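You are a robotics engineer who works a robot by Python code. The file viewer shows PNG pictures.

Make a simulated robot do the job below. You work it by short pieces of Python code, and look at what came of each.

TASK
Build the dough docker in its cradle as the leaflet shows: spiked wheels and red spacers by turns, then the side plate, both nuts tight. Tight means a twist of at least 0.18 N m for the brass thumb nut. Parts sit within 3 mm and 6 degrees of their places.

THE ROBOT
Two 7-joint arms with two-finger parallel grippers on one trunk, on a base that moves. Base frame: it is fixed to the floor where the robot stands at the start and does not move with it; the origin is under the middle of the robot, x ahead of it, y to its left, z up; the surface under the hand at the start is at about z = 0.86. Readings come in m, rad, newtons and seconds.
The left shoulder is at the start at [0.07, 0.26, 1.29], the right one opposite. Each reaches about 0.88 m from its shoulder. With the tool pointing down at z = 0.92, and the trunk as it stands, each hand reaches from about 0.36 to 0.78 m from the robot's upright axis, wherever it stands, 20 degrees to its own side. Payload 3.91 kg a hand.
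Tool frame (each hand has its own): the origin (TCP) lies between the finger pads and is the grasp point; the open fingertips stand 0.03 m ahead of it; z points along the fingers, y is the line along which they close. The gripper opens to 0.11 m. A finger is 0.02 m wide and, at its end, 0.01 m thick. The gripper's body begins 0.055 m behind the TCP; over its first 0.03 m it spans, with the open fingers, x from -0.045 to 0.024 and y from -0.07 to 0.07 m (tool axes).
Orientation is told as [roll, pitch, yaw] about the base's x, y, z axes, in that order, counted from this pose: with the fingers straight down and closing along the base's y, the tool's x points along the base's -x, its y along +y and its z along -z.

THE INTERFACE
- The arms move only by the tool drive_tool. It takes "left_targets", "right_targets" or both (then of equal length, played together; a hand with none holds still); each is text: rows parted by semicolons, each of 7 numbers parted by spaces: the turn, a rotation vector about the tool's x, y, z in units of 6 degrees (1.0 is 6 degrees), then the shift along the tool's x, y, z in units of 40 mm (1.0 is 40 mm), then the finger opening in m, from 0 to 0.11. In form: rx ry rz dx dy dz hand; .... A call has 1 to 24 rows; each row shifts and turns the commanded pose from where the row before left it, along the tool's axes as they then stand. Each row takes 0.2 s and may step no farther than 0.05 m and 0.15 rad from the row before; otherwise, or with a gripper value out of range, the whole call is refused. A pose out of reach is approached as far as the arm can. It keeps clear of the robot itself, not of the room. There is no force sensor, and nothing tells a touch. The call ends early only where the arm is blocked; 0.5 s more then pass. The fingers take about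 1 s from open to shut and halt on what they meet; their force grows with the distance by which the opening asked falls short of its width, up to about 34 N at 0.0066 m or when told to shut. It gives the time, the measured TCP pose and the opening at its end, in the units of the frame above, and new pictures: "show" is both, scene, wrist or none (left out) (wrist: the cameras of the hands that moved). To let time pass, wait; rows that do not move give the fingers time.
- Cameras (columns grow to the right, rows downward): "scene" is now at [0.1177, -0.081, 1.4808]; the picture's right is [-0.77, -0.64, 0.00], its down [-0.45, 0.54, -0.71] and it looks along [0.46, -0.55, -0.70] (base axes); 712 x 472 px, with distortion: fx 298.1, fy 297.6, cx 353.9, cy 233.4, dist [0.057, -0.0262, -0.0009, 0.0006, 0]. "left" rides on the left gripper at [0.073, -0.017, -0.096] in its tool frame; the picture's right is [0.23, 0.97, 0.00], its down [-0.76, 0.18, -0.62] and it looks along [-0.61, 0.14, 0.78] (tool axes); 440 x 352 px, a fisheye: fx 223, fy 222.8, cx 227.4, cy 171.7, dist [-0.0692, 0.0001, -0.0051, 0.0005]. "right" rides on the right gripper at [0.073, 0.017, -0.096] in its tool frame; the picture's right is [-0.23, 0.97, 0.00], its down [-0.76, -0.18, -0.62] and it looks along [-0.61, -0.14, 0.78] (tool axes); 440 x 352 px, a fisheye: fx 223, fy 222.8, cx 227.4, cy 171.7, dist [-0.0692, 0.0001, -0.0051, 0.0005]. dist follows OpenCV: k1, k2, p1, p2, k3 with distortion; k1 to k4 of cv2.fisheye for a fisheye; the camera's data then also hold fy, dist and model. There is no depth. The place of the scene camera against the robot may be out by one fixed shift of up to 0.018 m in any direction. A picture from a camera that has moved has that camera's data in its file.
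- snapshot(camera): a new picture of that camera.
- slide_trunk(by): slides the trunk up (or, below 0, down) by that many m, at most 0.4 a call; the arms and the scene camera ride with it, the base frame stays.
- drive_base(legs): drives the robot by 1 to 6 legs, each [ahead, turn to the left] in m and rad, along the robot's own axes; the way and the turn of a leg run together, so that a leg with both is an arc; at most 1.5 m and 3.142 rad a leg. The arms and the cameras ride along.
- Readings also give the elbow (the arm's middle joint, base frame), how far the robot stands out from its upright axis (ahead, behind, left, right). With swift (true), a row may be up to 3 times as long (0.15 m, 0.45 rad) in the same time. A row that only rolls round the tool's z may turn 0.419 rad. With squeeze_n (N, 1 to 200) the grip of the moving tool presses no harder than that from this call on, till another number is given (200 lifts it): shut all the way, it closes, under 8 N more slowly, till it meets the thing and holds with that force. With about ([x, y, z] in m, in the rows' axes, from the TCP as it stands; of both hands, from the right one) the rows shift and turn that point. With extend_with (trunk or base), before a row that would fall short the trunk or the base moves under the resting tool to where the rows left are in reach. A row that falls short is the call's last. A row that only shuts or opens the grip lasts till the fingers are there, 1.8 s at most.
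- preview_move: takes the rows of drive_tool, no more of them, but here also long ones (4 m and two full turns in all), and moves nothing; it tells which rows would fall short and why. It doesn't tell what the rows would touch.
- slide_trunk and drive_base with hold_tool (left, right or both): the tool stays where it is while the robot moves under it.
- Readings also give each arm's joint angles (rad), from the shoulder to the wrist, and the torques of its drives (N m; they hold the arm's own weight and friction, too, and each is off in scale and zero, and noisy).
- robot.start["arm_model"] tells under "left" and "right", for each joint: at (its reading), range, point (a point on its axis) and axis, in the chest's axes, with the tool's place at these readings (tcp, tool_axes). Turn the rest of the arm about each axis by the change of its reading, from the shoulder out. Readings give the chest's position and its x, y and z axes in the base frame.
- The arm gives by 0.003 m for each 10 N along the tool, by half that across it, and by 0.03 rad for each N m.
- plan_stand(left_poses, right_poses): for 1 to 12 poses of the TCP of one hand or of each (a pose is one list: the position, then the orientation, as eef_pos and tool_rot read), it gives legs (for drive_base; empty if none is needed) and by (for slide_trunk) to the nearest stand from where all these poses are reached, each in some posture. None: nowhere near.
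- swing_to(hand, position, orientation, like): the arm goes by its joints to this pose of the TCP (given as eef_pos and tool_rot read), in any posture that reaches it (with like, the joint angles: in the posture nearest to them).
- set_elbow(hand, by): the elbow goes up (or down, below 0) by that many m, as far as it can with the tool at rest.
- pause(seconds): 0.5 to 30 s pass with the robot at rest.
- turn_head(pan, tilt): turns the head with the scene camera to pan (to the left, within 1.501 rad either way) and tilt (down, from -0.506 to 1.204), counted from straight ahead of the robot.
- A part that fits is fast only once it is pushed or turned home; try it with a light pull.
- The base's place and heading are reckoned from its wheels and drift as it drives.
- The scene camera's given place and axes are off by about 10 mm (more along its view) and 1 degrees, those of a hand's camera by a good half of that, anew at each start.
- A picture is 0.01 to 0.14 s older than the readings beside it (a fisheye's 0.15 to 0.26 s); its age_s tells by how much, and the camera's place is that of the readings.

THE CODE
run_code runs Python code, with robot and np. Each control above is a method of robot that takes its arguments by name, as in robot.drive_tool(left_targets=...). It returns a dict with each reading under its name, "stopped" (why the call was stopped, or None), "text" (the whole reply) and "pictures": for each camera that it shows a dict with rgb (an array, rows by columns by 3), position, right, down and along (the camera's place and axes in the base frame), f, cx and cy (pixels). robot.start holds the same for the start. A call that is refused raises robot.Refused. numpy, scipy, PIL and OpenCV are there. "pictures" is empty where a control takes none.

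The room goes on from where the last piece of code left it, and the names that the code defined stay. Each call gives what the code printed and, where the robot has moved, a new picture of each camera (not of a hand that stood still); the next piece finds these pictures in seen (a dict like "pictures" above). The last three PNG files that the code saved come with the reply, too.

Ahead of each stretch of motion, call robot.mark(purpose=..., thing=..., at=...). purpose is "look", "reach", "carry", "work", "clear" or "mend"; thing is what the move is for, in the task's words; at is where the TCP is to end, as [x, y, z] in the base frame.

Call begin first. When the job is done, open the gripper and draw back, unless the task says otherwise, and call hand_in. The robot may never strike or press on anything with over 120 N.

Request:
begin()

```text
The code runs in /workdir/runs/start0.
time_s: 0.0
left_eef_pos: [0.3162, -0.0045, 1.2007]
left_tool_rot: [-0.001, 0.001, 0.0]
left_grip_width: 0.1099
left_joint angles: [2.327, 0.0, -1.684, 2.175, -1.005, 0.543, -2.419]
left_joint torques: [13.79, 4.84, 5.87, -3.22, 0.01, -0.03, -0.05]
left_elbow: [0.3501, 0.2296, 1.5466]
right_eef_pos: [0.3988, -0.4876, 1.2257]
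right_tool_rot: [0.002, 0.0, -0.001]
right_grip_width: 0.11
right_joint angles: [-0.25, 2.264, 0.295, 1.983, -1.244, 0.595, 2.276]
right_joint torques: [10.53, 14.23, 5.66, -3.67, -0.08, 0.01, 0.05]
right_elbow: [0.1622, -0.544, 1.5256]
trunk travel left (down, up): [-0.8, 0.14]
robot x, y, heading: [-0.0014, 0.0002, 0.001]
stands out: [0.453, 0.284, 0.323, 0.629]
chest position: [0.0002, -0.0002, 1.2906]
chest axes: [[1.0, 0.0, -0.0001], [0.0, 1.0, 0.0002], [0.0001, -0.0002, 1.0]]
head pan, tilt: [-0.874, 0.778]
at 0 s; pictures: scene, right, left
```

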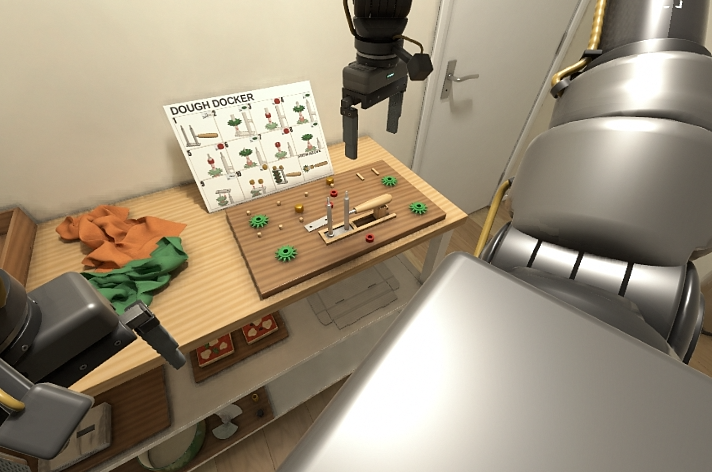

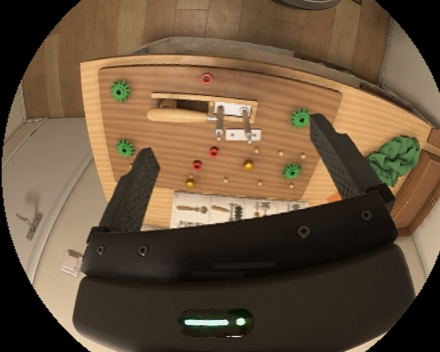

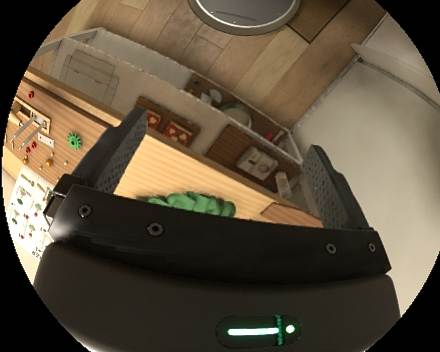

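```python
from PIL import Image
import cv2
s=robot.start
print(s.keys())
print(s['text'])
for k,p in s['pictures'].items():
    print(k,{a:b for a,b in p.items() if a!='rgb'})
def crop(p,box,z,name):
    im=Image.fromarray(p['rgb']).crop(box)
    im=im.resize((im.width*z,im.height*z),Image.LANCZOS); im.save(name)
P=s['pictures']
crop(P['scene'],(150,70,345,220),6,'a.png')
crop(P['scene'],(215,150,455,305),5,'b.png')
crop(P['right'],(80,50,350,240),5,'c.png')
print(s['arm_model'])
```

```text
dict_keys(['stopped', 'text', 'time_s', 'left_eef_pos', 'left_tool_rot', 'left_grip_width', 'left_joint angles', 'left_joint torques', 'left_elbow', 'right_eef_pos', 'right_tool_rot', 'right_grip_width', 'right_joint angles', 'right_joint torques', 'right_elbow', 'trunk travel left (down, up)', 'robot x, y, heading', 'stands out', 'chest position', 'chest axes', 'head pan, tilt', 'pictures', 'arm_model'])
time_s: 0.0
left_eef_pos: [0.3162, -0.0045, 1.2007]
left_tool_rot: [-0.001, 0.001, 0.0]
left_grip_width: 0.1099
left_joint angles: [2.327, 0.0, -1.684, 2.175, -1.005, 0.543, -2.419]
left_joint torques: [13.79, 4.84, 5.87, -3.22, 0.01, -0.03, -0.05]
left_elbow: [0.3501, 0.2296, 1.5466]
right_eef_pos: [0.3988, -0.4876, 1.2257]
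right_tool_rot: [0.002, 0.0, -0.001]
right_grip_width: 0.11
right_joint angles: [-0.25, 2.264, 0.295, 1.983, -1.244, 0.595, 2.276]
right_joint torques: [10.53, 14.23, 5.66, -3.67, -0.08, 0.01, 0.05]
right_elbow: [0.1622, -0.544, 1.5256]
trunk travel left (down, up): [-0.8, 0.14]
robot x, y, heading: [-0.0014, 0.0002, 0.001]
stands out: [0.453, 0.284, 0.323, 0.629]
chest position: [0.0002, -0.0002, 1.2906]
chest axes: [[1.0, 0.0, -0.0001], [0.0, 1.0, 0.0002], [0.0001, -0.0002, 1.0]]
head pan, tilt: [-0.874, 0.778]
scene {'position': array([ 0.1177, -0.081 ,  1.4808]), 'right': array([-0.7672, -0.6414,  0.    ]), 'down': array([-0.4503,  0.5387, -0.7121]), 'along': array([ 0.4568, -0.5463, -0.7021]), 'f': 298.1, 'cx': 353.9, 'cy': 233.4, 'fy': 297.6, 'dist': array([ 0.057 , -0.0262, -0.0009,  0.0006,  0.    ]), 'model': 'radial', 'age_s': 0.025}
right {'position': array([ 0.3276, -0.4704,  1.3203]), 'right': array([2.278e-01, 9.737e-01, 7.000e-04]), 'down': array([ 0.7611, -0.1786,  0.6236]), 'along': array([ 0.6073, -0.1415, -0.7818]), 'f': 223.0, 'cx': 227.4, 'cy': 171.7, 'fy': 222.8, 'dist': array([-0.0692,  0.0001, -0.0051,  0.0005]), 'model': 'fisheye', 'age_s': 0.234}
left {'position': array([ 0.2438, -0.0214,  1.2947]), 'right': array([-2.289e-01,  9.735e-01,  1.000e-04]), 'down': array([0.7609, 0.1789, 0.6237]), 'along': array([ 0.6071,  0.1429, -0.7817]), 'f': 223.0, 'cx': 227.4, 'cy': 171.7, 'fy': 222.8, 'dist': array([-0.0692,  0.0001, -0.0051,  0.0005]), 'model': 'fisheye', 'age_s': 0.222}
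{'left': {'at': [2.32583, -0.00087, -1.68494, 2.17538, -1.00583, 0.54227, -2.4192], 'range': [[-1.15192, 2.96706], [-0.40143, 2.56563], [-2.56563, 2.56563], [0.03491, 2.51327], [-1.46608, 1.46608], [-2.00713, 2.00713], [-3.00197, 3.00197]], 'point': [[0.0698, 0.1881, 0.0], [0.0698, 0.2604, 0.0], [0.1525, 0.2604, 0.0778], [0.3478, 0.2294, 0.2568], [0.2864, 0.0222, 0.1665], [0.3165, -0.0042, 0.1001], [0.3165, -0.0043, 0.0451]], 'axis': [[0.0, -1.0, 0.0002], [-0.6854, 0.0002, 0.7281], [-0.7281, 0.0007, -0.6854], [0.6811, 0.1138, -0.7233], [-0.6431, 0.5653, -0.5166], [0.6604, 0.7509, -0.0002], [-0.0002, 0.0005, 1.0]], 'slides': [False, False, False, False, False, False, False], 'tcp': [0.3166, -0.0043, -0.0899], 'tool_axes': [[-1.0, -0.0011, -0.0002], [-0.0011, 1.0, -0.0005], [0.0002, -0.0005, -1.0]]}, 'right': {'at': [-0.24888, 2.26422, 0.29548, 1.98217, -1.24512, 0.59481, 2.27678], 'range': [[-1.15192, 2.96706], [-0.40143, 2.56563], [-2.56563, 2.56563], [0.03491, 2.51327], [-1.46608, 1.46608], [-2.00713, 2.00713], [-3.00197, 3.00197]], 'point': [[0.0698, -0.1875, 0.0001], [0.0698, -0.2599, 0.0001], [0.0877, -0.3472, 0.0705], [0.1598, -0.5451, 0.234], [0.3708, -0.4537, 0.19], [0.399, -0.4867, 0.1258], [0.399, -0.4867, 0.0708]], 'axis': [[0.0, -1.0, 0.0002], [-0.9692, 0.0001, 0.2462], [0.1573, -0.769, 0.6196], [-0.1011, 0.6116, 0.7847], [0.5371, -0.6304, 0.5605], [0.7611, 0.6486, 0.0002], [0.0002, 0.0, -1.0]], 'slides': [False, False, False, False, False, False, False], 'tcp': [0.3991, -0.4867, -0.0642], 'tool_axes': [[-1.0, 0.0001, -0.0002], [0.0001, 1.0, 0.0], [0.0002, 0.0, -1.0]]}}
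at 0 s; pictures: a.png, b.png, c.png
```

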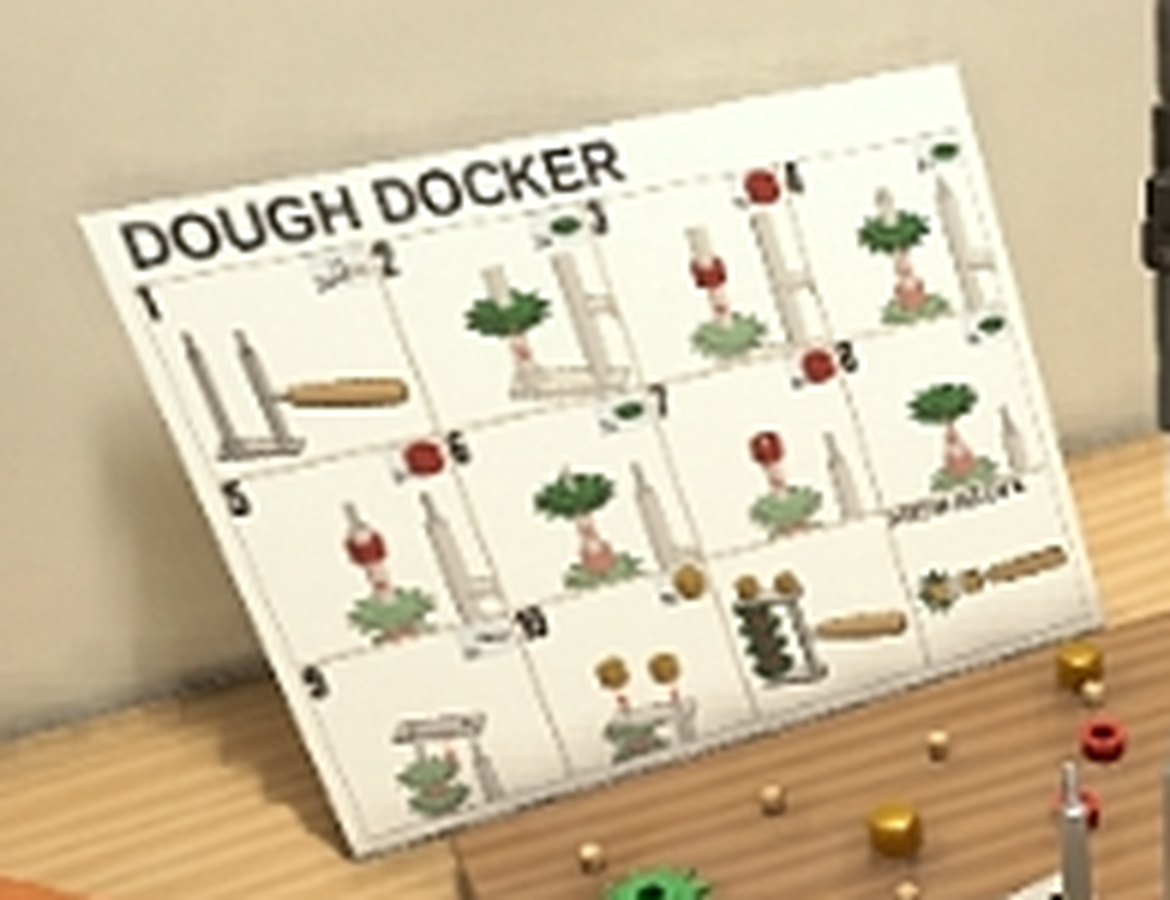

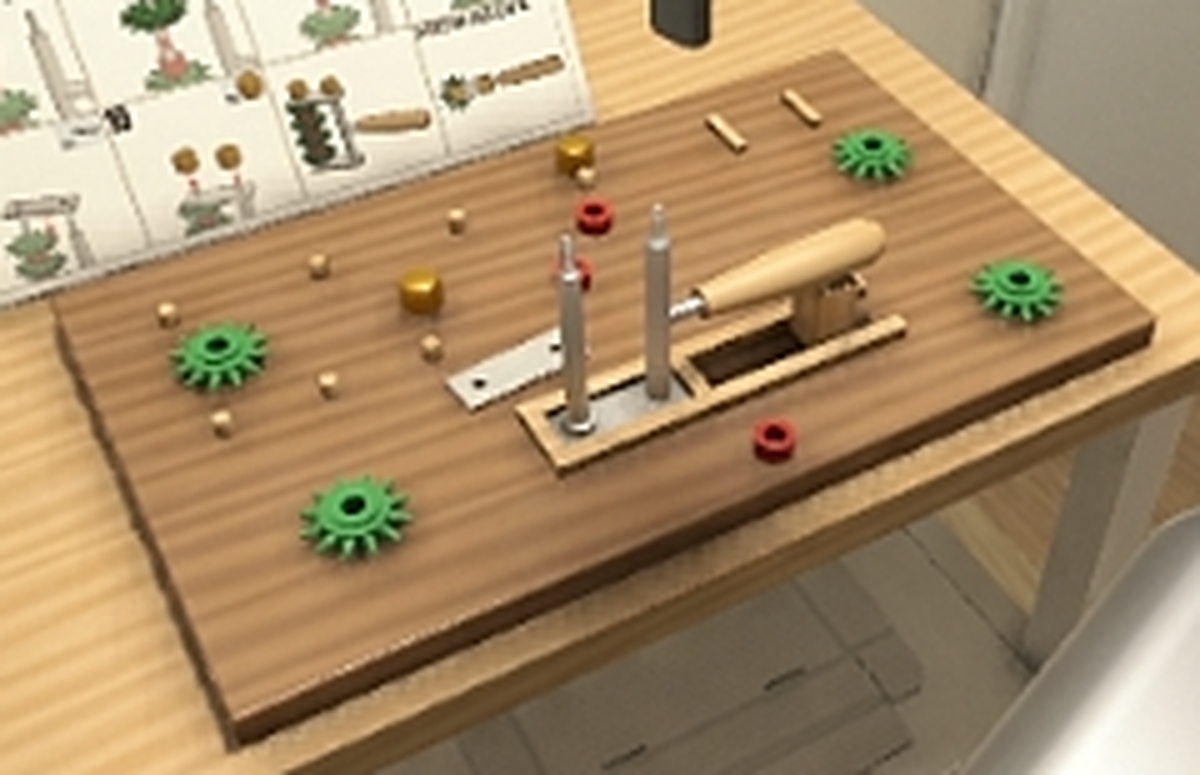

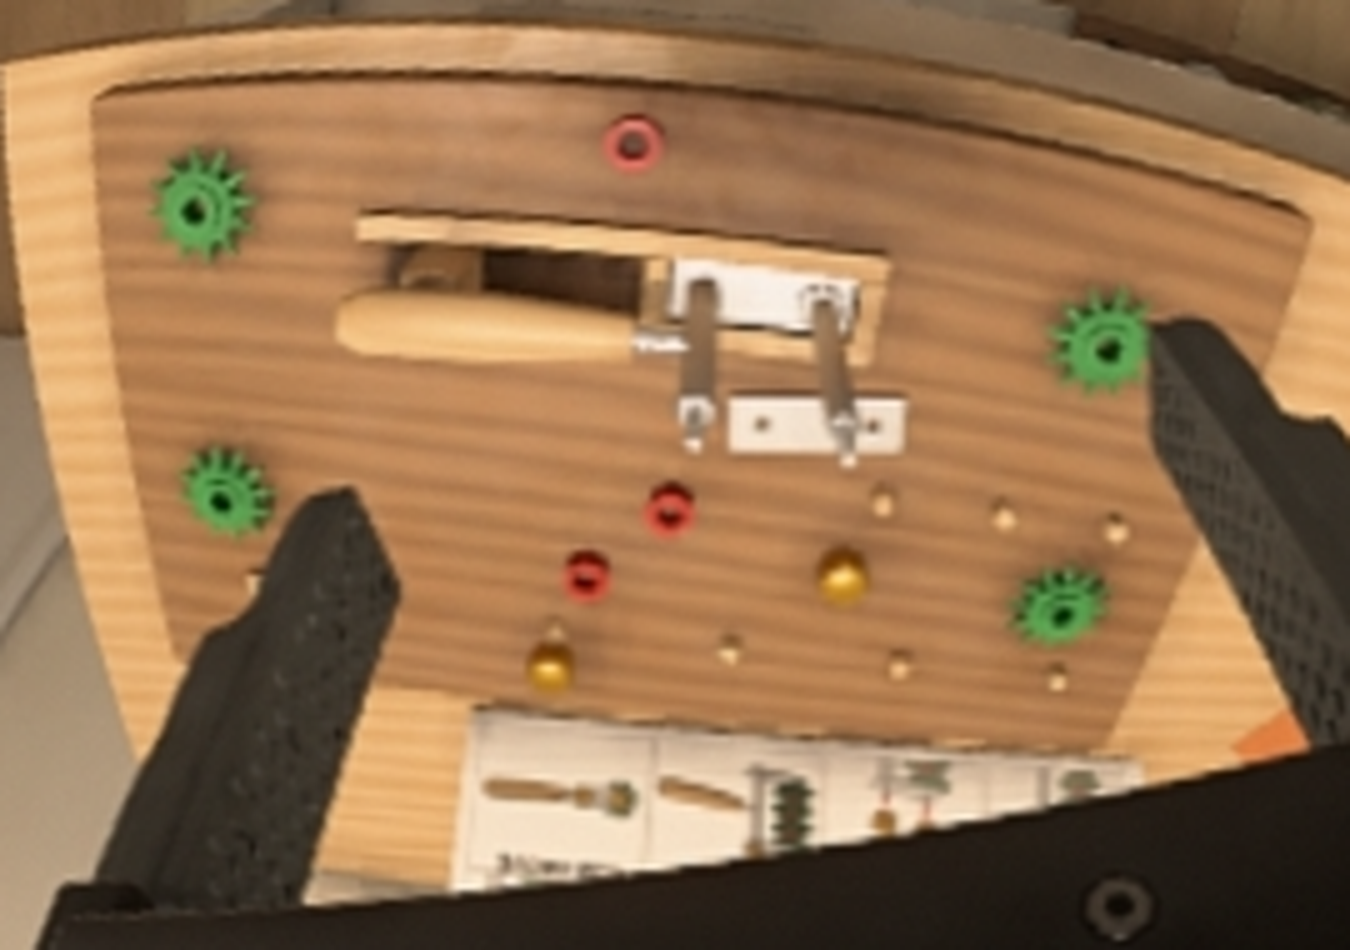

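```python
from scipy.spatial.transform import Rotation as Rot
from scipy.optimize import least_squares
np.set_printoptions(precision=4,suppress=True,linewidth=160)
def Rc(p): 
    R=np.array([p['right'],p['down'],p['along']],float).T
    u,_,vt=np.linalg.svd(R); return u@vt
def Kc(p): return np.array([[p['f'],0,p['cx']],[0,p['fy'],p['cy']],[0,0,1.]])
def proj(p,X):
    X=np.atleast_2d(np.array(X,float)); c=(X-p['position'])@Rc(p)
    d=p['dist']
    if p['model']=='fisheye':
        r=np.hypot(c[:,0],c[:,1]); th=np.arctan2(r,c[:,2])
        td=th*(1+d[0]*th**2+d[1]*th**4+d[2]*th**6+d[3]*th**8)
        x=c[:,0]/np.maximum(r,1e-12)*td; y=c[:,1]/np.maximum(r,1e-12)*td
    else:
        a=c[:,0]/c[:,2]; b=c[:,1]/c[:,2]; r2=a*a+b*b
        k=1+d[0]*r2+d[1]*r2**2+d[4]*r2**3
        x=a*k+2*d[2]*a*b+d[3]*(r2+2*a*a); y=b*k+d[2]*(r2+2*b*b)+2*d[3]*a*b
    return np.c_[p['f']*x+p['cx'],p['fy']*y+p['cy']]
def ray(p,uv):
    uv=np.atleast_2d(np.array(uv,float)); d=p['dist']
    if p['model']=='fisheye':
        x=(uv[:,0]-p['cx'])/p['f']; y=(uv[:,1]-p['cy'])/p['fy']; td=np.hypot(x,y); th=td.copy()
        for i in range(30): th=td/(1+d[0]*th**2+d[1]*th**4+d[2]*th**6+d[3]*th**8)
        c=np.c_[x/np.maximum(td,1e-12)*np.sin(th),y/np.maximum(td,1e-12)*np.sin(th),np.cos(th)]
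    else:
        n=cv2.undistortPoints(uv.reshape(-1,1,2),Kc(p),np.array(d,float)).reshape(-1,2)
        c=np.c_[n,np.ones(len(n))]; c/=np.linalg.norm(c,axis=1)[:,None]
    return c@Rc(p).T
def onz(p,uv,z):
    r=ray(p,uv); t=(z-p['position'][2])/r[:,2]; return p['position']+r*t[:,None]
def tri(obs):
    A=np.zeros((3,3)); b=np.zeros(3)
    for p,uv in obs:
        r=ray(p,uv)[0]; M=np.eye(3)-np.outer(r,r); A+=M; b+=M@p['position']
    X=np.linalg.solve(A,b)
    return X,[ (proj(p,X)[0]-np.array(uv)).round(1) for p,uv in obs]
def S(x,y): return (215+x/5-0.5,150+y/5-0.5)
def C(x,y): return (80+x/5-0.5,50+y/5-0.5)
pts={'wA':(S(355,505),C(1108,348)),'wB':(S(218,347),C(1062,612)),'wC':(S(1018,278),C(196,210)),'wD':(S(872,145),C(220,498)),
's1':(S(775,432),C(633,145)),'s2':(S(594,210),C(586,580)),'s3':(S(574,268),C(670,514)),
'n1':(S(421,286),C(843,580)),'n2':(S(574,151),C(550,668)),
'axtop':(S(566,238),C(849,460)),'posttop':(S(658,206),C(693,443)),
'h1':(S(480,383),C(873,426)),'h2':(S(555,347),C(762,424)),
'axbase':(S(579,425),C(822,298)),'postbase':(S(658,396),C(702,290)),
'c1':(S(233,722),C(1310,215)),'c2':(S(1153,318),C(93,100))}
for k,(a,b) in pts.items():
    print(k,*tri([(P['scene'],a),(P['right'],b)]))
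crop(P['left'],(0,80,110,260),6,'a.png')
```

```text
wA [ 0.5536 -0.3584  0.9235] [array([5.4, 3.5]), array([3.6, 6.6])]
wB [ 0.6993 -0.387   0.9193] [array([5.3, 4.8]), array([2.9, 7.1])]
wC [ 0.3823 -0.6753  0.9716] [array([ 2.2, -0.2]), array([2.6, 1.4])]
wD [ 0.4955 -0.7077  0.9881] [array([4. , 0.5]), array([4.3, 3.5])]
s1 [ 0.4222 -0.523   0.9416] [array([4. , 0.9]), array([4. , 4.2])]
s2 [ 0.6082 -0.5954  0.9432] [array([4.9, 3. ]), array([4.1, 6.6])]
s3 [ 0.5848 -0.5516  0.9395] [array([4.8, 2.9]), array([4. , 6.4])]
n1 [ 0.6449 -0.4886  0.9305] [array([4.9, 3.9]), array([3.4, 6.9])]
n2 [ 0.6539 -0.628   0.9453] [array([4.9, 3.5]), array([3.9, 6.9])]
axtop [ 0.51   -0.4727  1.045 ] [array([5. , 3.4]), array([4.6, 8.2])]
posttop [ 0.4891 -0.5143  1.0516] [array([4.8, 2.7]), array([5. , 7.7])]
h1 [ 0.5722 -0.462   0.9214] [array([4.9, 3. ]), array([3.7, 6.4])]
h2 [ 0.5578 -0.5061  0.9268] [array([4.9, 2.7]), array([4. , 6.2])]
axbase [ 0.5068 -0.4709  0.9271] [array([5.1, 2.4]), array([4.3, 6.1])]
postbase [ 0.4917 -0.515   0.9269] [array([4.6, 1.8]), array([4.2, 5.3])]
c1 [ 0.5133 -0.2479  0.9   ] [array([6.1, 3.6]), array([3.5, 6.3])]
c2 [ 0.3217 -0.7155  0.9505] [array([ 1.3, -0.4]), array([1.5, 0.5])]
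at 0 s; pictures: a.png
```

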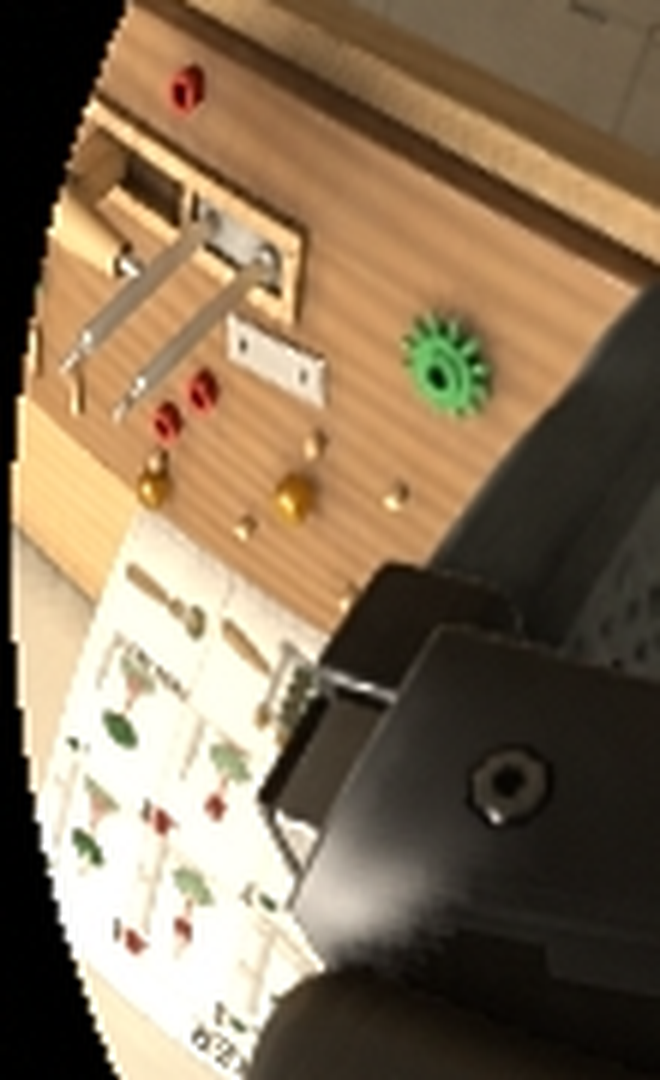

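```python
def L(x,y): return (0+x/6-0.5,80+y/6-0.5)
lp={'wA':L(438,376),'s1':L(184,93),'s2':L(165,425),'s3':L(201,392),'n1':L(291,500),'n2':L(150,491),'axtop':L(116,416),'posttop':L(64,370),'h1':L(304,378),'h2':L(243,344),'axbase':L(264,264),'postbase':L(211,222)}
def adj(p,v):
    q=dict(p); R=Rc(p); R2=R@Rot.from_rotvec(v[3:6]).as_matrix()
    q['position']=p['position']+R@v[:3]; q['right'],q['down'],q['along']=R2.T; return q
names=list(pts)
X0=np.array([tri([(P['scene'],a),(P['right'],b)])[0] for a,b in pts.values()])
groups=[['wA','wB','wC','wD'],['s1','s2','s3'],['n1','n2'],['axtop','posttop'],['h1','h2'],['c1','c2']]
def res(x):
    cs=adj(P['scene'],x[:6]);cr=adj(P['right'],x[6:12]);cl=adj(P['left'],x[12:18]);X=x[18:].reshape(-1,3)
    r=[x[:3]/0.012,x[3:6]/0.012,x[6:9]/0.004,x[9:12]/0.007,x[12:15]/0.004,x[15:18]/0.007]
    for i,k in enumerate(names):
        r+= [(proj(cs,X[i])[0]-pts[k][0])/0.5,(proj(cr,X[i])[0]-pts[k][1])/0.5]
        if k in lp: r.append((proj(cl,X[i])[0]-lp[k])/0.5)
    for g in groups:
        z=np.array([X[names.index(k)][2] for k in g]); r.append((z-z.mean())/0.0005)
    r.append((X[names.index('axtop')][:2]-X[names.index('axbase')][:2])/0.001)
    r.append((X[names.index('posttop')][:2]-X[names.index('postbase')][:2])/0.001)
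    return np.concatenate(r)
o=least_squares(res,np.r_[np.zeros(18),X0.ravel()])
print(o.cost,o.x[:18].reshape(3,6))
for k,X in zip(names,o.x[18:].reshape(-1,3)): print(k,X)
print(np.abs(o.fun).max())
```

```text
15.200553762729228 [[ 0.0052  0.0133  0.0093 -0.0171  0.012  -0.0014]
 [-0.001  -0.0005 -0.0016 -0.0081  0.0025  0.0027]
 [ 0.0003  0.0023  0.0008 -0.0016  0.0022 -0.0053]]
wA [ 0.5544 -0.3577  0.8977]
wB [ 0.7    -0.3881  0.8976]
wC [ 0.3906 -0.7246  0.8977]
wD [ 0.532  -0.7807  0.8977]
s1 [ 0.4255 -0.5357  0.8936]
s2 [ 0.628  -0.6168  0.8936]
s3 [ 0.5996 -0.5668  0.8935]
n1 [ 0.653  -0.495   0.8979]
n2 [ 0.676  -0.6515  0.8979]
axtop [ 0.5132 -0.4777  1.0169]
posttop [ 0.4965 -0.5249  1.0167]
h1 [ 0.5783 -0.4669  0.8878]
h2 [ 0.566  -0.5153  0.8879]
axbase [ 0.5125 -0.4775  0.8903]
postbase [ 0.4967 -0.5249  0.8873]
c1 [ 0.5104 -0.2443  0.8792]
c2 [ 0.32   -0.7661  0.8792]
1.4363223506752547
at 0 s; pictures: none, as the robot has not moved
```

```python
cs0=adj(P['scene'],o.x[:6]);cr0=adj(P['right'],o.x[6:12]);cl0=adj(P['left'],o.x[12:18])
W0=dict(zip(names,o.x[18:].reshape(-1,3))); cal0=o.x[:18].copy()
nn=np.array([np.cos(np.radians(-20)),np.sin(np.radians(-20)),0]); tt=np.array([-nn[1],nn[0],0])
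def nt(X): X=np.array(X); return np.array([X@nn,X@tt,X[2]])
for k in W0: print(k,nt(W0[k]))
def A_(x,y): return (150+x/6-0.5,70+y/6-0.5)
bl=onz(cs0,A_(355,858),0.862)[0]; br=onz(cs0,A_(1104,626),0.882)[0]
print('leaflet bottom',nt(bl),nt(br))
for uv,b in ((A_(78,216),bl),(A_(957,63),br)):
    r=ray(cs0,uv)[0]; l=((b-cs0['position'])@tt)/(r@tt); print('top',nt(cs0['position']+l*r))
print('table edge',nt(onz(cs0,(468,214),0.862)[0]),nt(onz(cs0,(100,385),0.862)[0]))
crop(P['scene'],(320,0,450,170),6,'a.png')
crop(P['scene'],(0,250,200,472),4,'b.png')
crop(P['right'],(60,90,420,290),3,'c.png')
poses=[list(W0[k][:2])+[0.915,0,0,-0.35] for k in ['wA','wB','wC','wD','s1','s2','n1','n2']]+[[0.513,-0.478,1.08,0,0,-0.35]]
print(robot.plan_stand(right_poses=poses)['text'])
```

```text
wA [ 0.6433 -0.1465  0.8977]
wB [ 0.7905 -0.1252  0.8976]
wC [ 0.6148 -0.5473  0.8977]
wD [ 0.7669 -0.5517  0.8977]
s1 [ 0.5831 -0.3579  0.8936]
s2 [ 0.8011 -0.3648  0.8936]
s3 [ 0.7573 -0.3275  0.8935]
n1 [ 0.783  -0.2418  0.8979]
n2 [ 0.8581 -0.381   0.8979]
axtop [ 0.6456 -0.2733  1.0169]
posttop [ 0.6461 -0.3234  1.0167]
h1 [ 0.7031 -0.241   0.8878]
h2 [ 0.7081 -0.2906  0.8879]
axbase [ 0.6449 -0.2734  0.8903]
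postbase [ 0.6463 -0.3234  0.8873]
c1 [ 0.5632 -0.055   0.8792]
c2 [ 0.5627 -0.6105  0.8792]
leaflet bottom [ 0.9312 -0.013   0.862 ] [ 0.9012 -0.4178  0.882 ]
top [ 1.1763 -0.013   1.087 ]
top [ 1.037  -0.4178  1.1358]
table edge [ 0.538  -0.6834  0.862 ] [0.5357 0.2596 0.862 ]
legs: [[0.0, -0.464], [0.1677, 0.0], [0.0, 0.464]]
by: -0.2
at 0 s; pictures: scene, a.png, b.png, c.png
```

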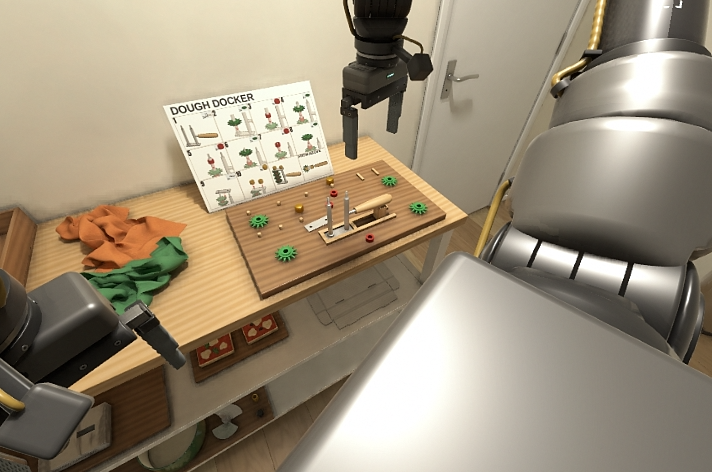

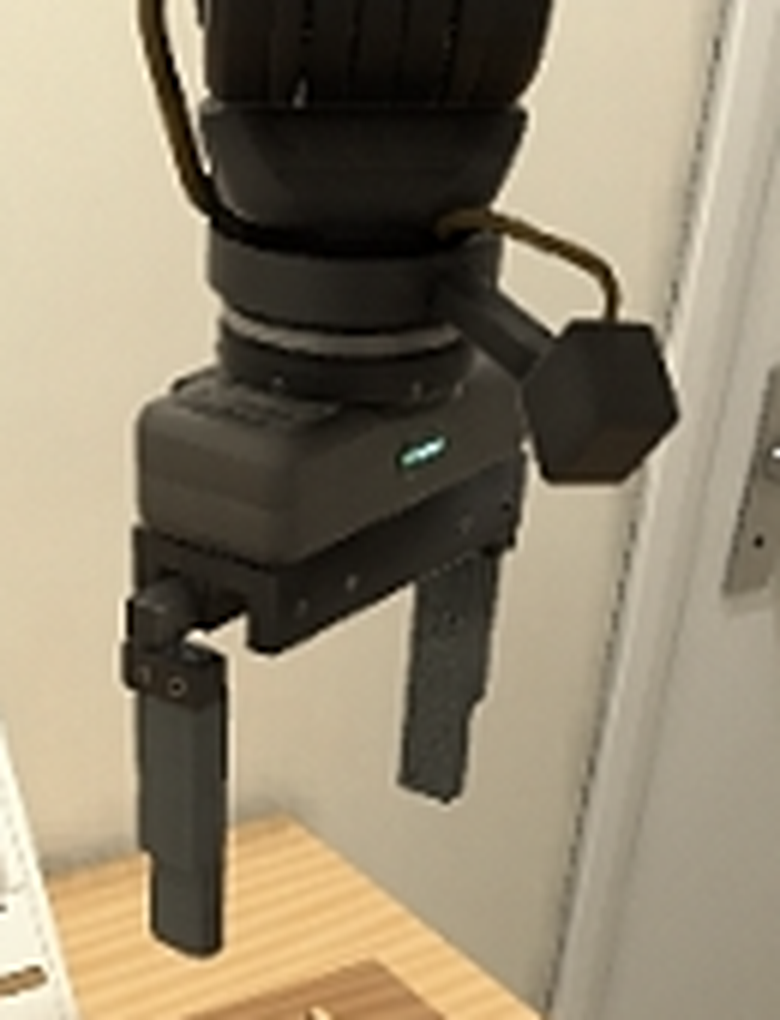

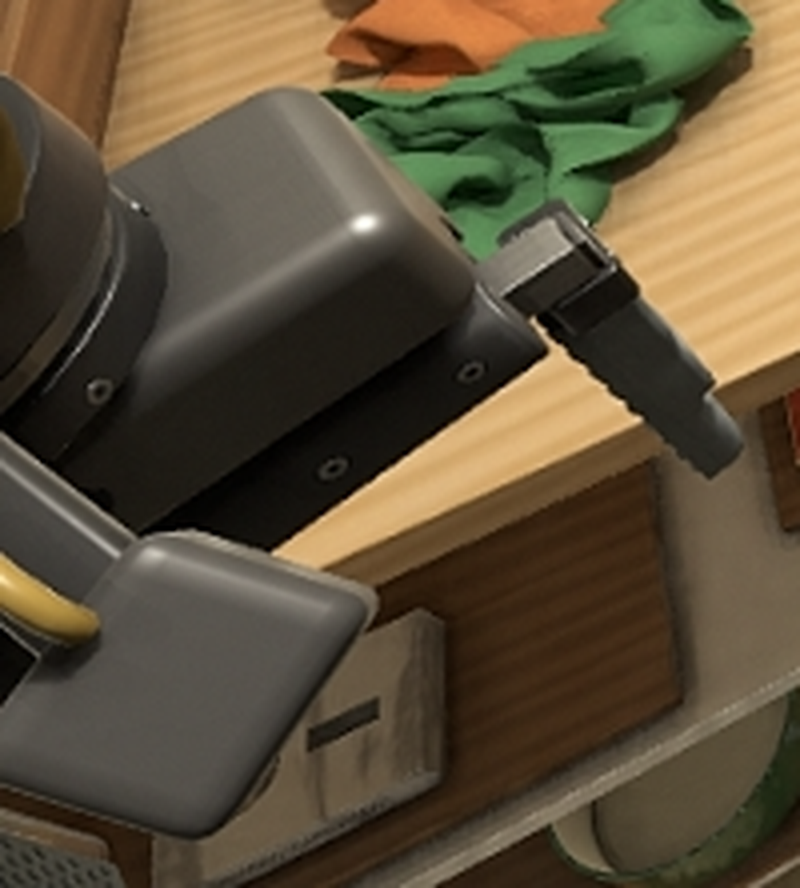

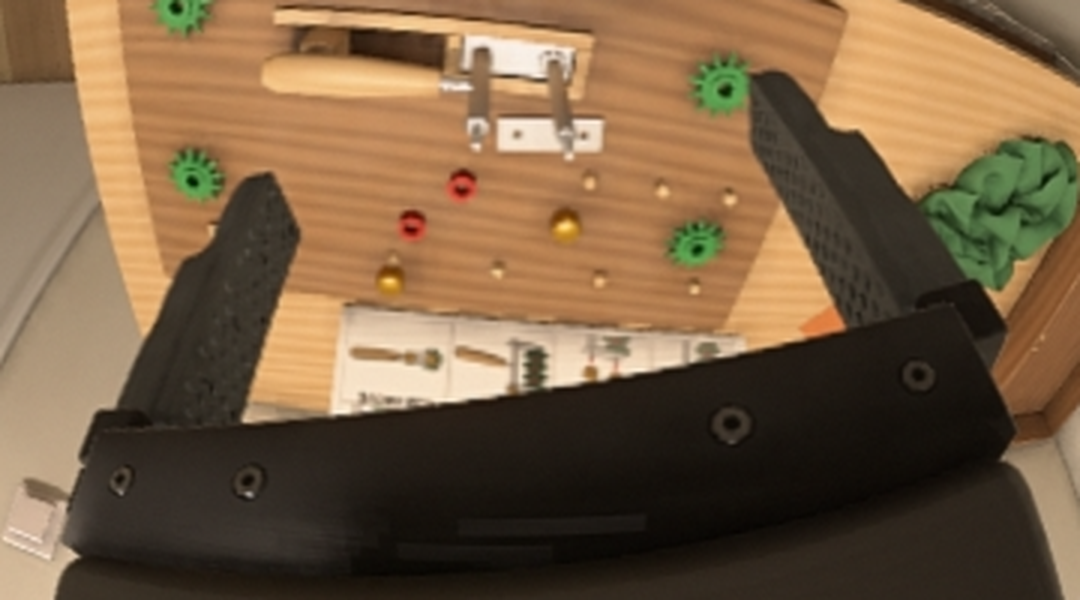

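```python
AM=s['arm_model']['right']
q0=np.array(AM['at']);rng=np.array(AM['range']);AP=np.array(AM['point']);AX=np.array(AM['axis']);AX/=np.linalg.norm(AX,axis=1)[:,None]
R0=np.diag([-1.,1,-1])
def fk(q,full=False):
    R=np.eye(3);t=np.zeros(3);js=[]
    for i in range(7):
        js.append(R@AP[i]+t)
        Ri=Rot.from_rotvec(AX[i]*(q[i]-q0[i])).as_matrix(); t=t+R@(AP[i]-Ri@AP[i]); R=R@Ri
    p=R@np.array(AM['tcp'])+t; Rt=R@np.array(AM['tool_axes']).T
    return (p,Rt,np.array(js)) if full else (p,Rt)
def rpy2R(r): return Rot.from_euler('xyz',r).as_matrix()@R0
def R2rpy(R): return Rot.from_matrix(R@R0).as_euler('xyz')
mid=rng.mean(1);half=(rng[:,1]-rng[:,0])/2
def ik(p,R,qs,w=0.002):
    def f(q):
        a,b=fk(q); return np.r_[(a-p),0.2*Rot.from_matrix(b@R.T).as_rotvec(),w*((q-mid)/half)**3]
    r=least_squares(f,np.clip(qs,rng[:,0]+1e-3,rng[:,1]-1e-3),bounds=(rng[:,0],rng[:,1]))
    return r.x,np.linalg.norm(r.fun[:6])
def Rz(a): return Rot.from_euler('z',a).as_matrix()
def Ry(a): return Rot.from_euler('y',a).as_matrix()
for fwd,dz in ((0.17,-0.1),(0.2,-0.05),(0.2,-0.12)):
    print('stand',fwd,dz)
    for k,z in [('wA',.915),('wB',.915),('wC',.915),('wD',.915),('s1',.915),('n2',.915),('axtop',1.08),('axtop',1.03)]:
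        X=nt(W0[k]);X[2]=z; X=X-np.array([fwd,0,1.2906+dz])
        q,e=ik(X,R0,q0); print(k,q.round(2),round(e,4),fk(q,True)[2][3].round(2))
```

```text
stand 0.17 -0.1
wA [-1.15  2.57  0.93  2.11 -0.81  0.08  3.  ] 0.0687 [ 0.38 -0.45  0.12]
wB [-1.15  2.57  0.89  1.83 -0.66  0.14  2.84] 0.1242 [ 0.38 -0.45  0.12]
wC [-0.81  2.16  0.24  1.75 -0.85  0.28  2.17] 0.0 [ 0.25 -0.57  0.13]
wD [-1.15  2.56  0.13  1.14 -0.49  0.74  2.3 ] 0.0001 [ 0.37 -0.47  0.1 ]
s1 [-0.97  2.36  0.55  2.21 -0.88  0.03  2.8 ] 0.0 [ 0.32 -0.51  0.14]
n2 [-1.15  2.57  0.58  1.35 -0.68  0.41  2.44] 0.0618 [ 0.38 -0.45  0.11]
axtop [-0.78  2.56  0.89  2.01 -1.13  0.5   2.89] 0.0 [ 0.31 -0.45  0.22]
axtop [-0.89  2.55  0.88  2.04 -1.08  0.37  2.92] 0.0 [ 0.34 -0.45  0.19]
stand 0.2 -0.05
wA [-1.15  2.57  0.76  2.2  -0.64 -0.04  3.  ] 0.0844 [ 0.38 -0.45  0.11]
wB [-1.15  2.57  0.78  1.92 -0.56  0.07  2.86] 0.1331 [ 0.38 -0.45  0.11]
wC [-0.89  2.11  0.19  1.81 -0.76  0.16  2.18] 0.0 [ 0.24 -0.58  0.1 ]
wD [-1.15  2.57 -0.04  1.31 -0.22  0.59  2.47] 0.0071 [ 0.37 -0.47  0.1 ]
s1 [-1.08  2.37  0.48  2.26 -0.79 -0.14  2.8 ] 0.0001 [ 0.33 -0.51  0.11]
n2 [-1.15  2.57  0.46  1.47 -0.53  0.34  2.52] 0.0641 [ 0.38 -0.45  0.11]
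axtop [-0.85  2.52  0.87  2.17 -1.06  0.35  3.  ] 0.0001 [ 0.32 -0.46  0.2 ]
axtop [-0.98  2.51  0.88  2.17 -1.05  0.21  3.  ] 0.0001 [ 0.35 -0.46  0.16]
stand 0.2 -0.12
wA [-1.15  2.57  0.99  2.16 -0.88  0.12  3.  ] 0.0618 [ 0.38 -0.44  0.12]
wB [-1.15  2.57  0.96  1.88 -0.75  0.15  2.88] 0.1061 [ 0.38 -0.44  0.12]
wC [-0.65  2.12  0.15  1.86 -0.9   0.25  2.18] 0.0 [ 0.22 -0.58  0.14]
wD [-1.09  2.41  0.39  1.24 -0.84  0.59  2.09] 0.0 [ 0.34 -0.5   0.11]
s1 [-0.87  2.34  0.51  2.33 -0.89  0.02  2.85] 0.0001 [ 0.3  -0.52  0.16]
n2 [-1.15  2.57  0.66  1.35 -0.83  0.43  2.39] 0.0379 [ 0.38 -0.45  0.11]
axtop [-0.69  2.53  0.9   2.12 -1.12  0.54  2.96] 0.0 [ 0.29 -0.46  0.24]
axtop [-0.8   2.52  0.88  2.16 -1.08  0.4   2.99] 0.0001 [ 0.31 -0.46  0.21]
at 0 s; pictures: none, as the robot has not moved
```

```python
import time
def rodr(a,th):
    K=np.array([[0,-a[2],a[1]],[a[2],0,-a[0]],[-a[1],a[0],0]]); return np.eye(3)+np.sin(th)*K+(1-np.cos(th))*K@K
TA=np.array(AM['tool_axes']).T; u_,_,v_=np.linalg.svd(TA); TA=u_@v_; TP=np.array(AM['tcp'])
def fkj(q):
    R=np.eye(3);t=np.zeros(3);js=np.zeros((7,3));ax=np.zeros((7,3))
    for i in range(7):
        js[i]=R@AP[i]+t; ax[i]=R@AX[i]
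        Ri=rodr(AX[i],q[i]-q0[i]); t=t+R@(AP[i]-Ri@AP[i]); R=R@Ri
    p=R@TP+t
    J=np.r_[np.cross(ax,p-js).T,ax.T]
    return p,R@TA,J,js
def ik2(p,R,q,it=80,free7=False):
    q=q.copy()
    for k in range(it):
        a,b,J,_=fkj(q); e=np.r_[p-a,0.2*Rot.from_matrix(R@b.T).as_rotvec()]; J=J*np.r_[1,1,1,.2,.2,.2][:,None]
        Jp=J.T@np.linalg.inv(J@J.T+1e-4*np.eye(6))
        g=-0.3*((q-mid)/half)**7*(k<it-10); 
        if free7: g[6]=0
        dq=Jp@e+(np.eye(7)-Jp@J)@g
        dq*=min(1,0.3/max(1e-9,np.abs(dq).max())); q=q+dq
        if free7: q[:6]=np.clip(q[:6],rng[:6,0],rng[:6,1])
        else: q=np.clip(q,rng[:,0],rng[:,1])
    a,b,J,_=fkj(q)
    return q,np.linalg.norm(np.r_[p-a,0.2*Rot.from_matrix(R@b.T).as_rotvec()])
rs=np.random.RandomState(0)
for k,z in [('wA',.915),('axtop',1.05),('n2',.915),('wC',.915)]:
    X=nt(W0[k]);X[2]=z; X=X-np.array([0.18,0,1.2906-0.1]); sol=[]
    for i in range(30):
        q,e=ik2(X,R0,rs.uniform(rng[:,0],rng[:,1]),free7=True)
        q[6]=(q[6]+np.pi)%(2*np.pi)-np.pi
        if e<1e-3 and not any(np.abs(q-a).max()<0.5 for a in sol): sol.append(q)
    print(k)
    for q in sol: print('  ',q.round(2),fkj(q)[3][3].round(2),(np.minimum(q-rng[:,0],rng[:,1]-q)[:6]).min().round(2))
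```

```text
wA
   [ 1.83  0.34 -2.01  1.99 -1.15  0.09 -3.1 ] [ 0.43 -0.36  0.08] 0.31
axtop
   [-0.84  2.54  0.9   2.08 -1.11  0.41  2.94] [ 0.32 -0.46  0.2 ] 0.03
   [ 2.22  0.65 -2.09  2.07 -1.24  0.39  2.92] [ 0.33 -0.47  0.18] 0.23
n2
   [ 1.68  0.34 -2.2   0.63 -1.28  0.53  1.91] [ 0.44 -0.36  0.02] 0.18
   [ 1.69  0.05  2.19  0.66  1.25  0.56 -2.34] [ 0.45 -0.3   0.03] 0.21
wC
   [ 1.92  1.25 -2.09  1.72 -1.37  0.08  2.02] [ 0.21 -0.61  0.04] 0.1
   [-0.77  2.17  0.17  1.79 -0.81  0.27  2.19] [ 0.24 -0.57  0.13] 0.38
   [1.85 0.12 1.98 1.76 1.08 0.19 2.85] [ 0.43 -0.33  0.09] 0.38
at 0 s; pictures: none, as the robot has not moved
```

```python
tg=[('wA',.915),('wB',.915),('wC',.915),('wD',.915),('s1',.915),('n2',.915),('axtop',1.09),('posttop',1.03)]
def segd(a,b,c,d):
    u=np.linspace(0,1,40)[:,None];A=a+(b-a)*u;B=c+(d-c)*u
    return np.linalg.norm(A[:,None]-B[None],axis=2).min()
qN=np.array([2.0,0.6,-2.1,2.0,-1.2,0.3,2.9])
def ev(n,t,h,dz,qs):
    out=[];occ=None
    for k,z in tg:
        X=nt(W0[k]);X[2]=z; X=Rz(-h)@(X-np.array([n,t,1.2906+dz]))
        q,e=ik2(X,R0,qs,it=50,free7=True)
        m=np.minimum(q-rng[:,0],rng[:,1]-q)[:6].min(); out.append(m if e<1e-3 else -e*10)
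        if k=='posttop':
            js=fkj(q)[3]; cam=np.array([0.13,-0.05,0.19]); Y=X-[0,0,0.06]
            occ=min(segd(cam,Y,js[1],js[3]),segd(cam,Y,js[3],js[4])); q7=q[6]
    return np.round(out,2),round(occ,3),round(q7,2)
t0=time.time()
for nm,qs in (('flip',q0),('norm',qN)):
  for n,t,h in ((0.2,0,0.35),(0.2,0,0.6),(0.2,0,0),(0.2,-0.1,-0.2),(0.21,-0.15,0),(0.21,-0.1,0.5)):
    for dz in (-0.03,-0.13):
        print(nm,n,t,h,dz,*ev(n,t,h,dz,qs))
print(time.time()-t0)
```

```text
flip 0.2 0 0.35 -0.03 [-0.21 -0.4   0.6   0.41  0.09  0.05  0.04  0.1 ] 0.139 2.53
flip 0.2 0 0.35 -0.13 [ 0.06  0.03  0.48  0.56 -0.19  0.3   0.12  0.11] 0.144 2.53
flip 0.2 0 0.6 -0.03 [ 0.02  0.12  0.44  0.7   0.06  0.58 -0.39  0.01] 0.085 2.14
flip 0.2 0 0.6 -0.13 [-0.62  0.32  0.23  0.52 -0.37  0.56 -0.03  0.01] 0.087 2.16
flip 0.2 0 0 -0.03 [-1.5  -2.28  0.21 -0.57  0.04 -1.49  0.05  0.11] 0.199 2.86
flip 0.2 0 0 -0.13 [-0.86 -1.77  0.43  0.11  0.17 -0.86  0.04  0.13] 0.204 2.84
flip 0.2 -0.1 -0.2 -0.03 [-3.22 -4.12 -0.13 -1.5  -1.21 -3.05 -1.33 -1.06] 0.245 3.19
flip 0.2 -0.1 -0.2 -0.13 [-2.7  -3.72  0.1  -0.88 -0.54 -2.65 -1.27 -0.88] 0.246 3.16
flip 0.21 -0.15 0 -0.03 [-2.84 -3.49  0.08 -0.37 -0.94 -2.01 -0.82 -0.52] 0.21 3.26
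flip 0.21 -0.15 0 -0.13 [-2.3  -3.05  0.28  0.06 -0.21 -1.48 -0.76 -0.37] 0.214 3.25
flip 0.21 -0.1 0.5 -0.03 [-0.6  -0.45  0.31  0.6  -0.52  0.17 -0.54 -0.49] 0.136 2.76
flip 0.21 -0.1 0.5 -0.13 [-0.02  0.02  0.2   0.54 -1.35  0.4  -0.15 -0.43] 0.136 2.78
norm 0.2 0 0.35 -0.03 [ 0.19  0.27  0.46  0.19  0.07  0.22  0.01 -0.21] 0.139 2.57
norm 0.2 0 0.35 -0.13 [ 0.05  0.23  0.49 -0.52 -0.43  0.09 -0.03 -0.25] 0.144 2.56
norm 0.2 0 0.6 -0.03 [-0.05  0.22  0.37  0.48  0.05  0.19 -0.41  0.  ] 0.085 2.15
norm 0.2 0 0.6 -0.13 [-0.64  0.12  0.23  0.51 -0.38 -0.7  -2.61 -2.92] 0.041 4.82
norm 0.2 0 0 -0.03 [0.31 0.29 0.2  0.23 0.23 0.23 0.23 0.21] 0.202 2.83
norm 0.2 0 0 -0.13 [0.32 0.28 0.03 0.14 0.17 0.18 0.2  0.17] 0.206 2.82
norm 0.2 -0.1 -0.2 -0.03 [ 0.25 -0.57  0.26  0.25  0.3  -0.23  0.34  0.32] 0.183 3.17
norm 0.2 -0.1 -0.2 -0.13 [ 0.26 -0.28  0.21  0.2   0.31  0.04  0.33  0.31] 0.196 3.16
norm 0.21 -0.15 0 -0.03 [0.32 0.18 0.22 0.26 0.22 0.26 0.34 0.31] 0.177 3.26
norm 0.21 -0.15 0 -0.13 [0.35 0.2  0.14 0.2  0.09 0.23 0.32 0.31] 0.19 3.25
norm 0.21 -0.1 0.5 -0.03 [ 0.15  0.27  0.31  0.28 -0.62  0.21 -0.57 -0.53] 0.136 2.88
norm 0.21 -0.1 0.5 -0.13 [ 0.02  0.24  0.2   0.42 -1.32  0.05 -0.21 -0.5 ] 0.136 2.87
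11.57017993927002
at 0 s; pictures: none, as the robot has not moved
```

```python
for z in (0.0,0.15,0.3):
    X=onz(cl0,[(246,35),(193,0),(300,5),(225,30)],z); print(z,X[:,:2].round(3).tolist(),np.hypot(X[:,0],X[:,1]))
for z in (0.15,0.3,0.55): print(z,[nt(x) for x in onz(cl0,[(100,30),(195,73),(260,110)],z)])
crop(P['left'],(0,0,440,220),3,'a.png')
```

```text
0.0 [[0.275, 0.092], [0.112, -0.251], [-0.033, 0.338], [0.274, -0.03]] [0.2899 0.275  0.3395 0.2754]
0.15 [[0.272, 0.079], [0.127, -0.225], [-0.001, 0.296], [0.271, -0.029]] [0.2828 0.2582 0.2963 0.2721]
0.3 [[0.268, 0.066], [0.143, -0.198], [0.031, 0.255], [0.267, -0.028]] [0.2762 0.2441 0.2568 0.2688]
0.15 [array([ 0.5499, -0.5876,  0.15  ]), array([0.5477, 0.0656, 0.15  ]), array([0.5358, 0.4779, 0.15  ])]
0.3 [array([ 0.5091, -0.5022,  0.3   ]), array([0.5072, 0.0655, 0.3   ]), array([0.4969, 0.4238, 0.3   ])]
0.55 [array([ 0.4411, -0.3598,  0.55  ]), array([0.4397, 0.0653, 0.55  ]), array([0.4319, 0.3336, 0.55  ])]
at 0 s; pictures: a.png
```

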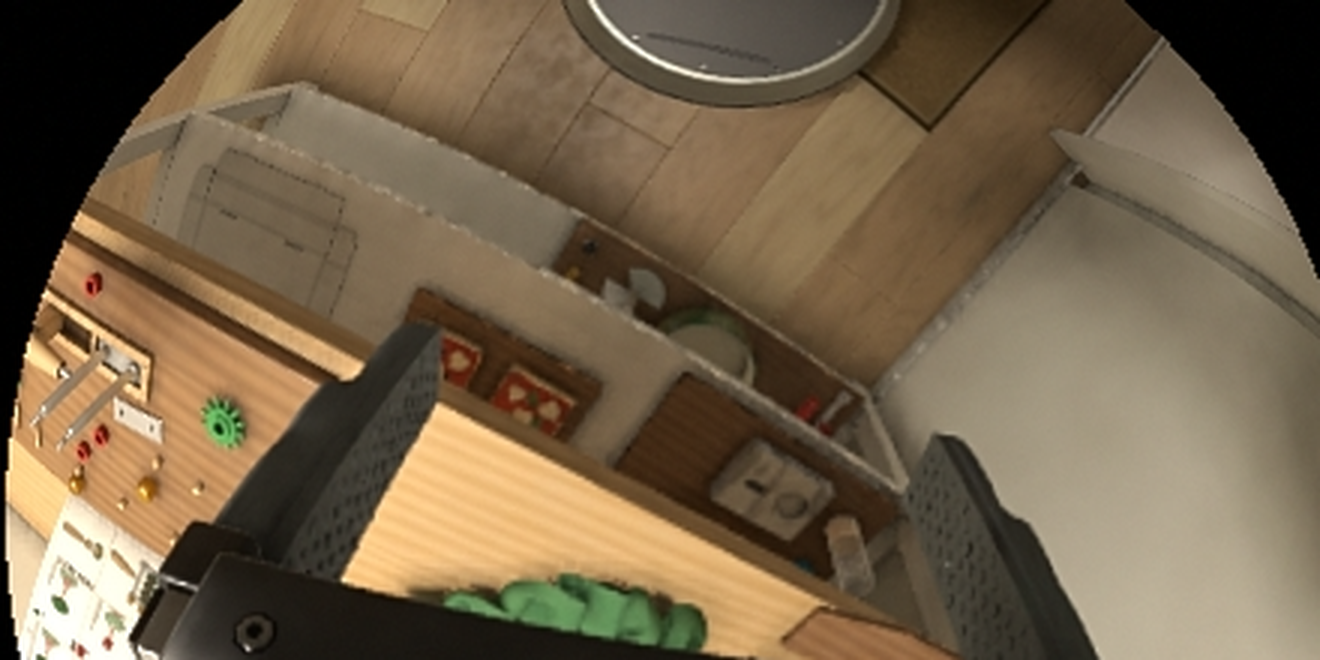

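```python
robot.mark(purpose="reach",thing="dough docker parts",at=[0.396,-0.663,1.226])
r=robot.drive_base(legs=[[0,-0.35],[0.2,0]])
print(r['text'])
```

```text
time_s: 3.4
left_eef_pos: [0.4861, -0.1752, 1.2005]
left_tool_rot: [-0.001, -0.001, -0.338]
left_grip_width: 0.1099
left_joint angles: [2.327, -0.002, -1.684, 2.175, -1.005, 0.543, -2.419]
left_joint torques: [13.51, 4.82, 5.83, -2.69, 0.12, -0.07, -0.02]
left_elbow: [0.5933, 0.0351, 1.5495]
right_eef_pos: [0.4024, -0.6575, 1.2253]
right_tool_rot: [0.0, 0.0, -0.339]
right_grip_width: 0.11
right_joint angles: [-0.25, 2.264, 0.295, 1.983, -1.244, 0.593, 2.278]
right_joint torques: [10.83, 14.18, 5.75, -3.5, -0.05, -0.08, 0.07]
right_elbow: [0.1622, -0.6333, 1.5237]
trunk travel left (down, up): [-0.8, 0.14]
robot x, y, heading: [0.1911, -0.0662, -0.337]
stands out: [0.452, 0.284, 0.323, 0.629]
chest position: [0.1887, -0.0661, 1.2889]
chest axes: [[0.9433, -0.3321, 0.0011], [0.3321, 0.9433, 0.0001], [-0.001, 0.0002, 1.0]]
head pan, tilt: [-0.874, 0.778]
at 3 s; pictures: scene, right, left
```

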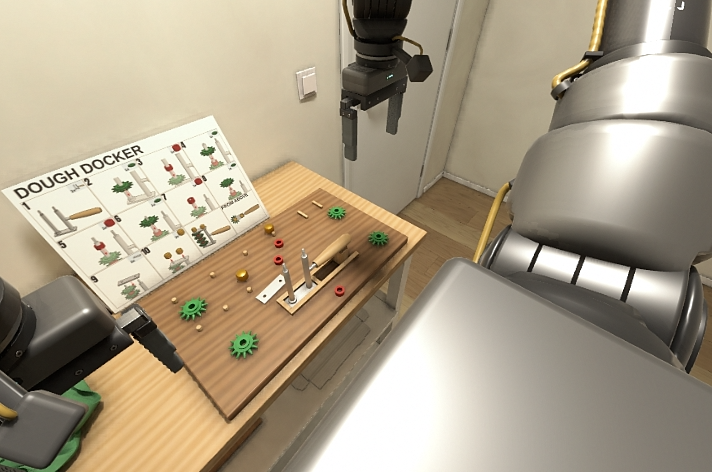

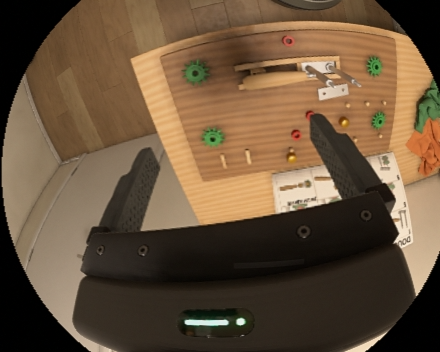

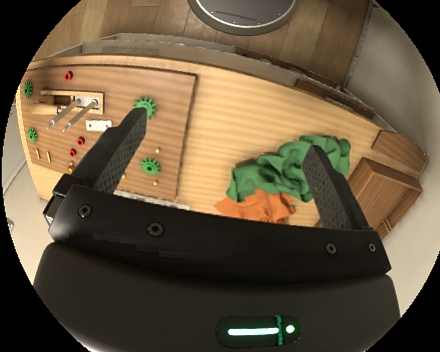

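```python
P1=dict(seen); r1=r
print({k:(v['position'],v['age_s']) for k,v in P1.items()})
im=P1['scene']['rgb']
src=np.float32([[1,188],[213,115],[270,216],[115,312]]); dst=np.float32([[20,20],[1380,20],[1380,1000],[20,1000]])
Image.fromarray(cv2.warpPerspective(im,cv2.getPerspectiveTransform(src,dst),(1400,1020),flags=cv2.INTER_LANCZOS4)).save('a.png')
crop(P1['scene'],(160,190,410,370),6,'b.png')
crop(P1['right'],(170,20,410,180),6,'c.png')
```

```text
{'scene': (array([ 0.2723, -0.1809,  1.4809]), 0.019), 'right': (array([ 0.3417, -0.618 ,  1.3206]), 0.262), 'left': (array([ 0.4101, -0.1667,  1.2942]), 0.216)}
at 3 s; pictures: a.png, b.png, c.png
```

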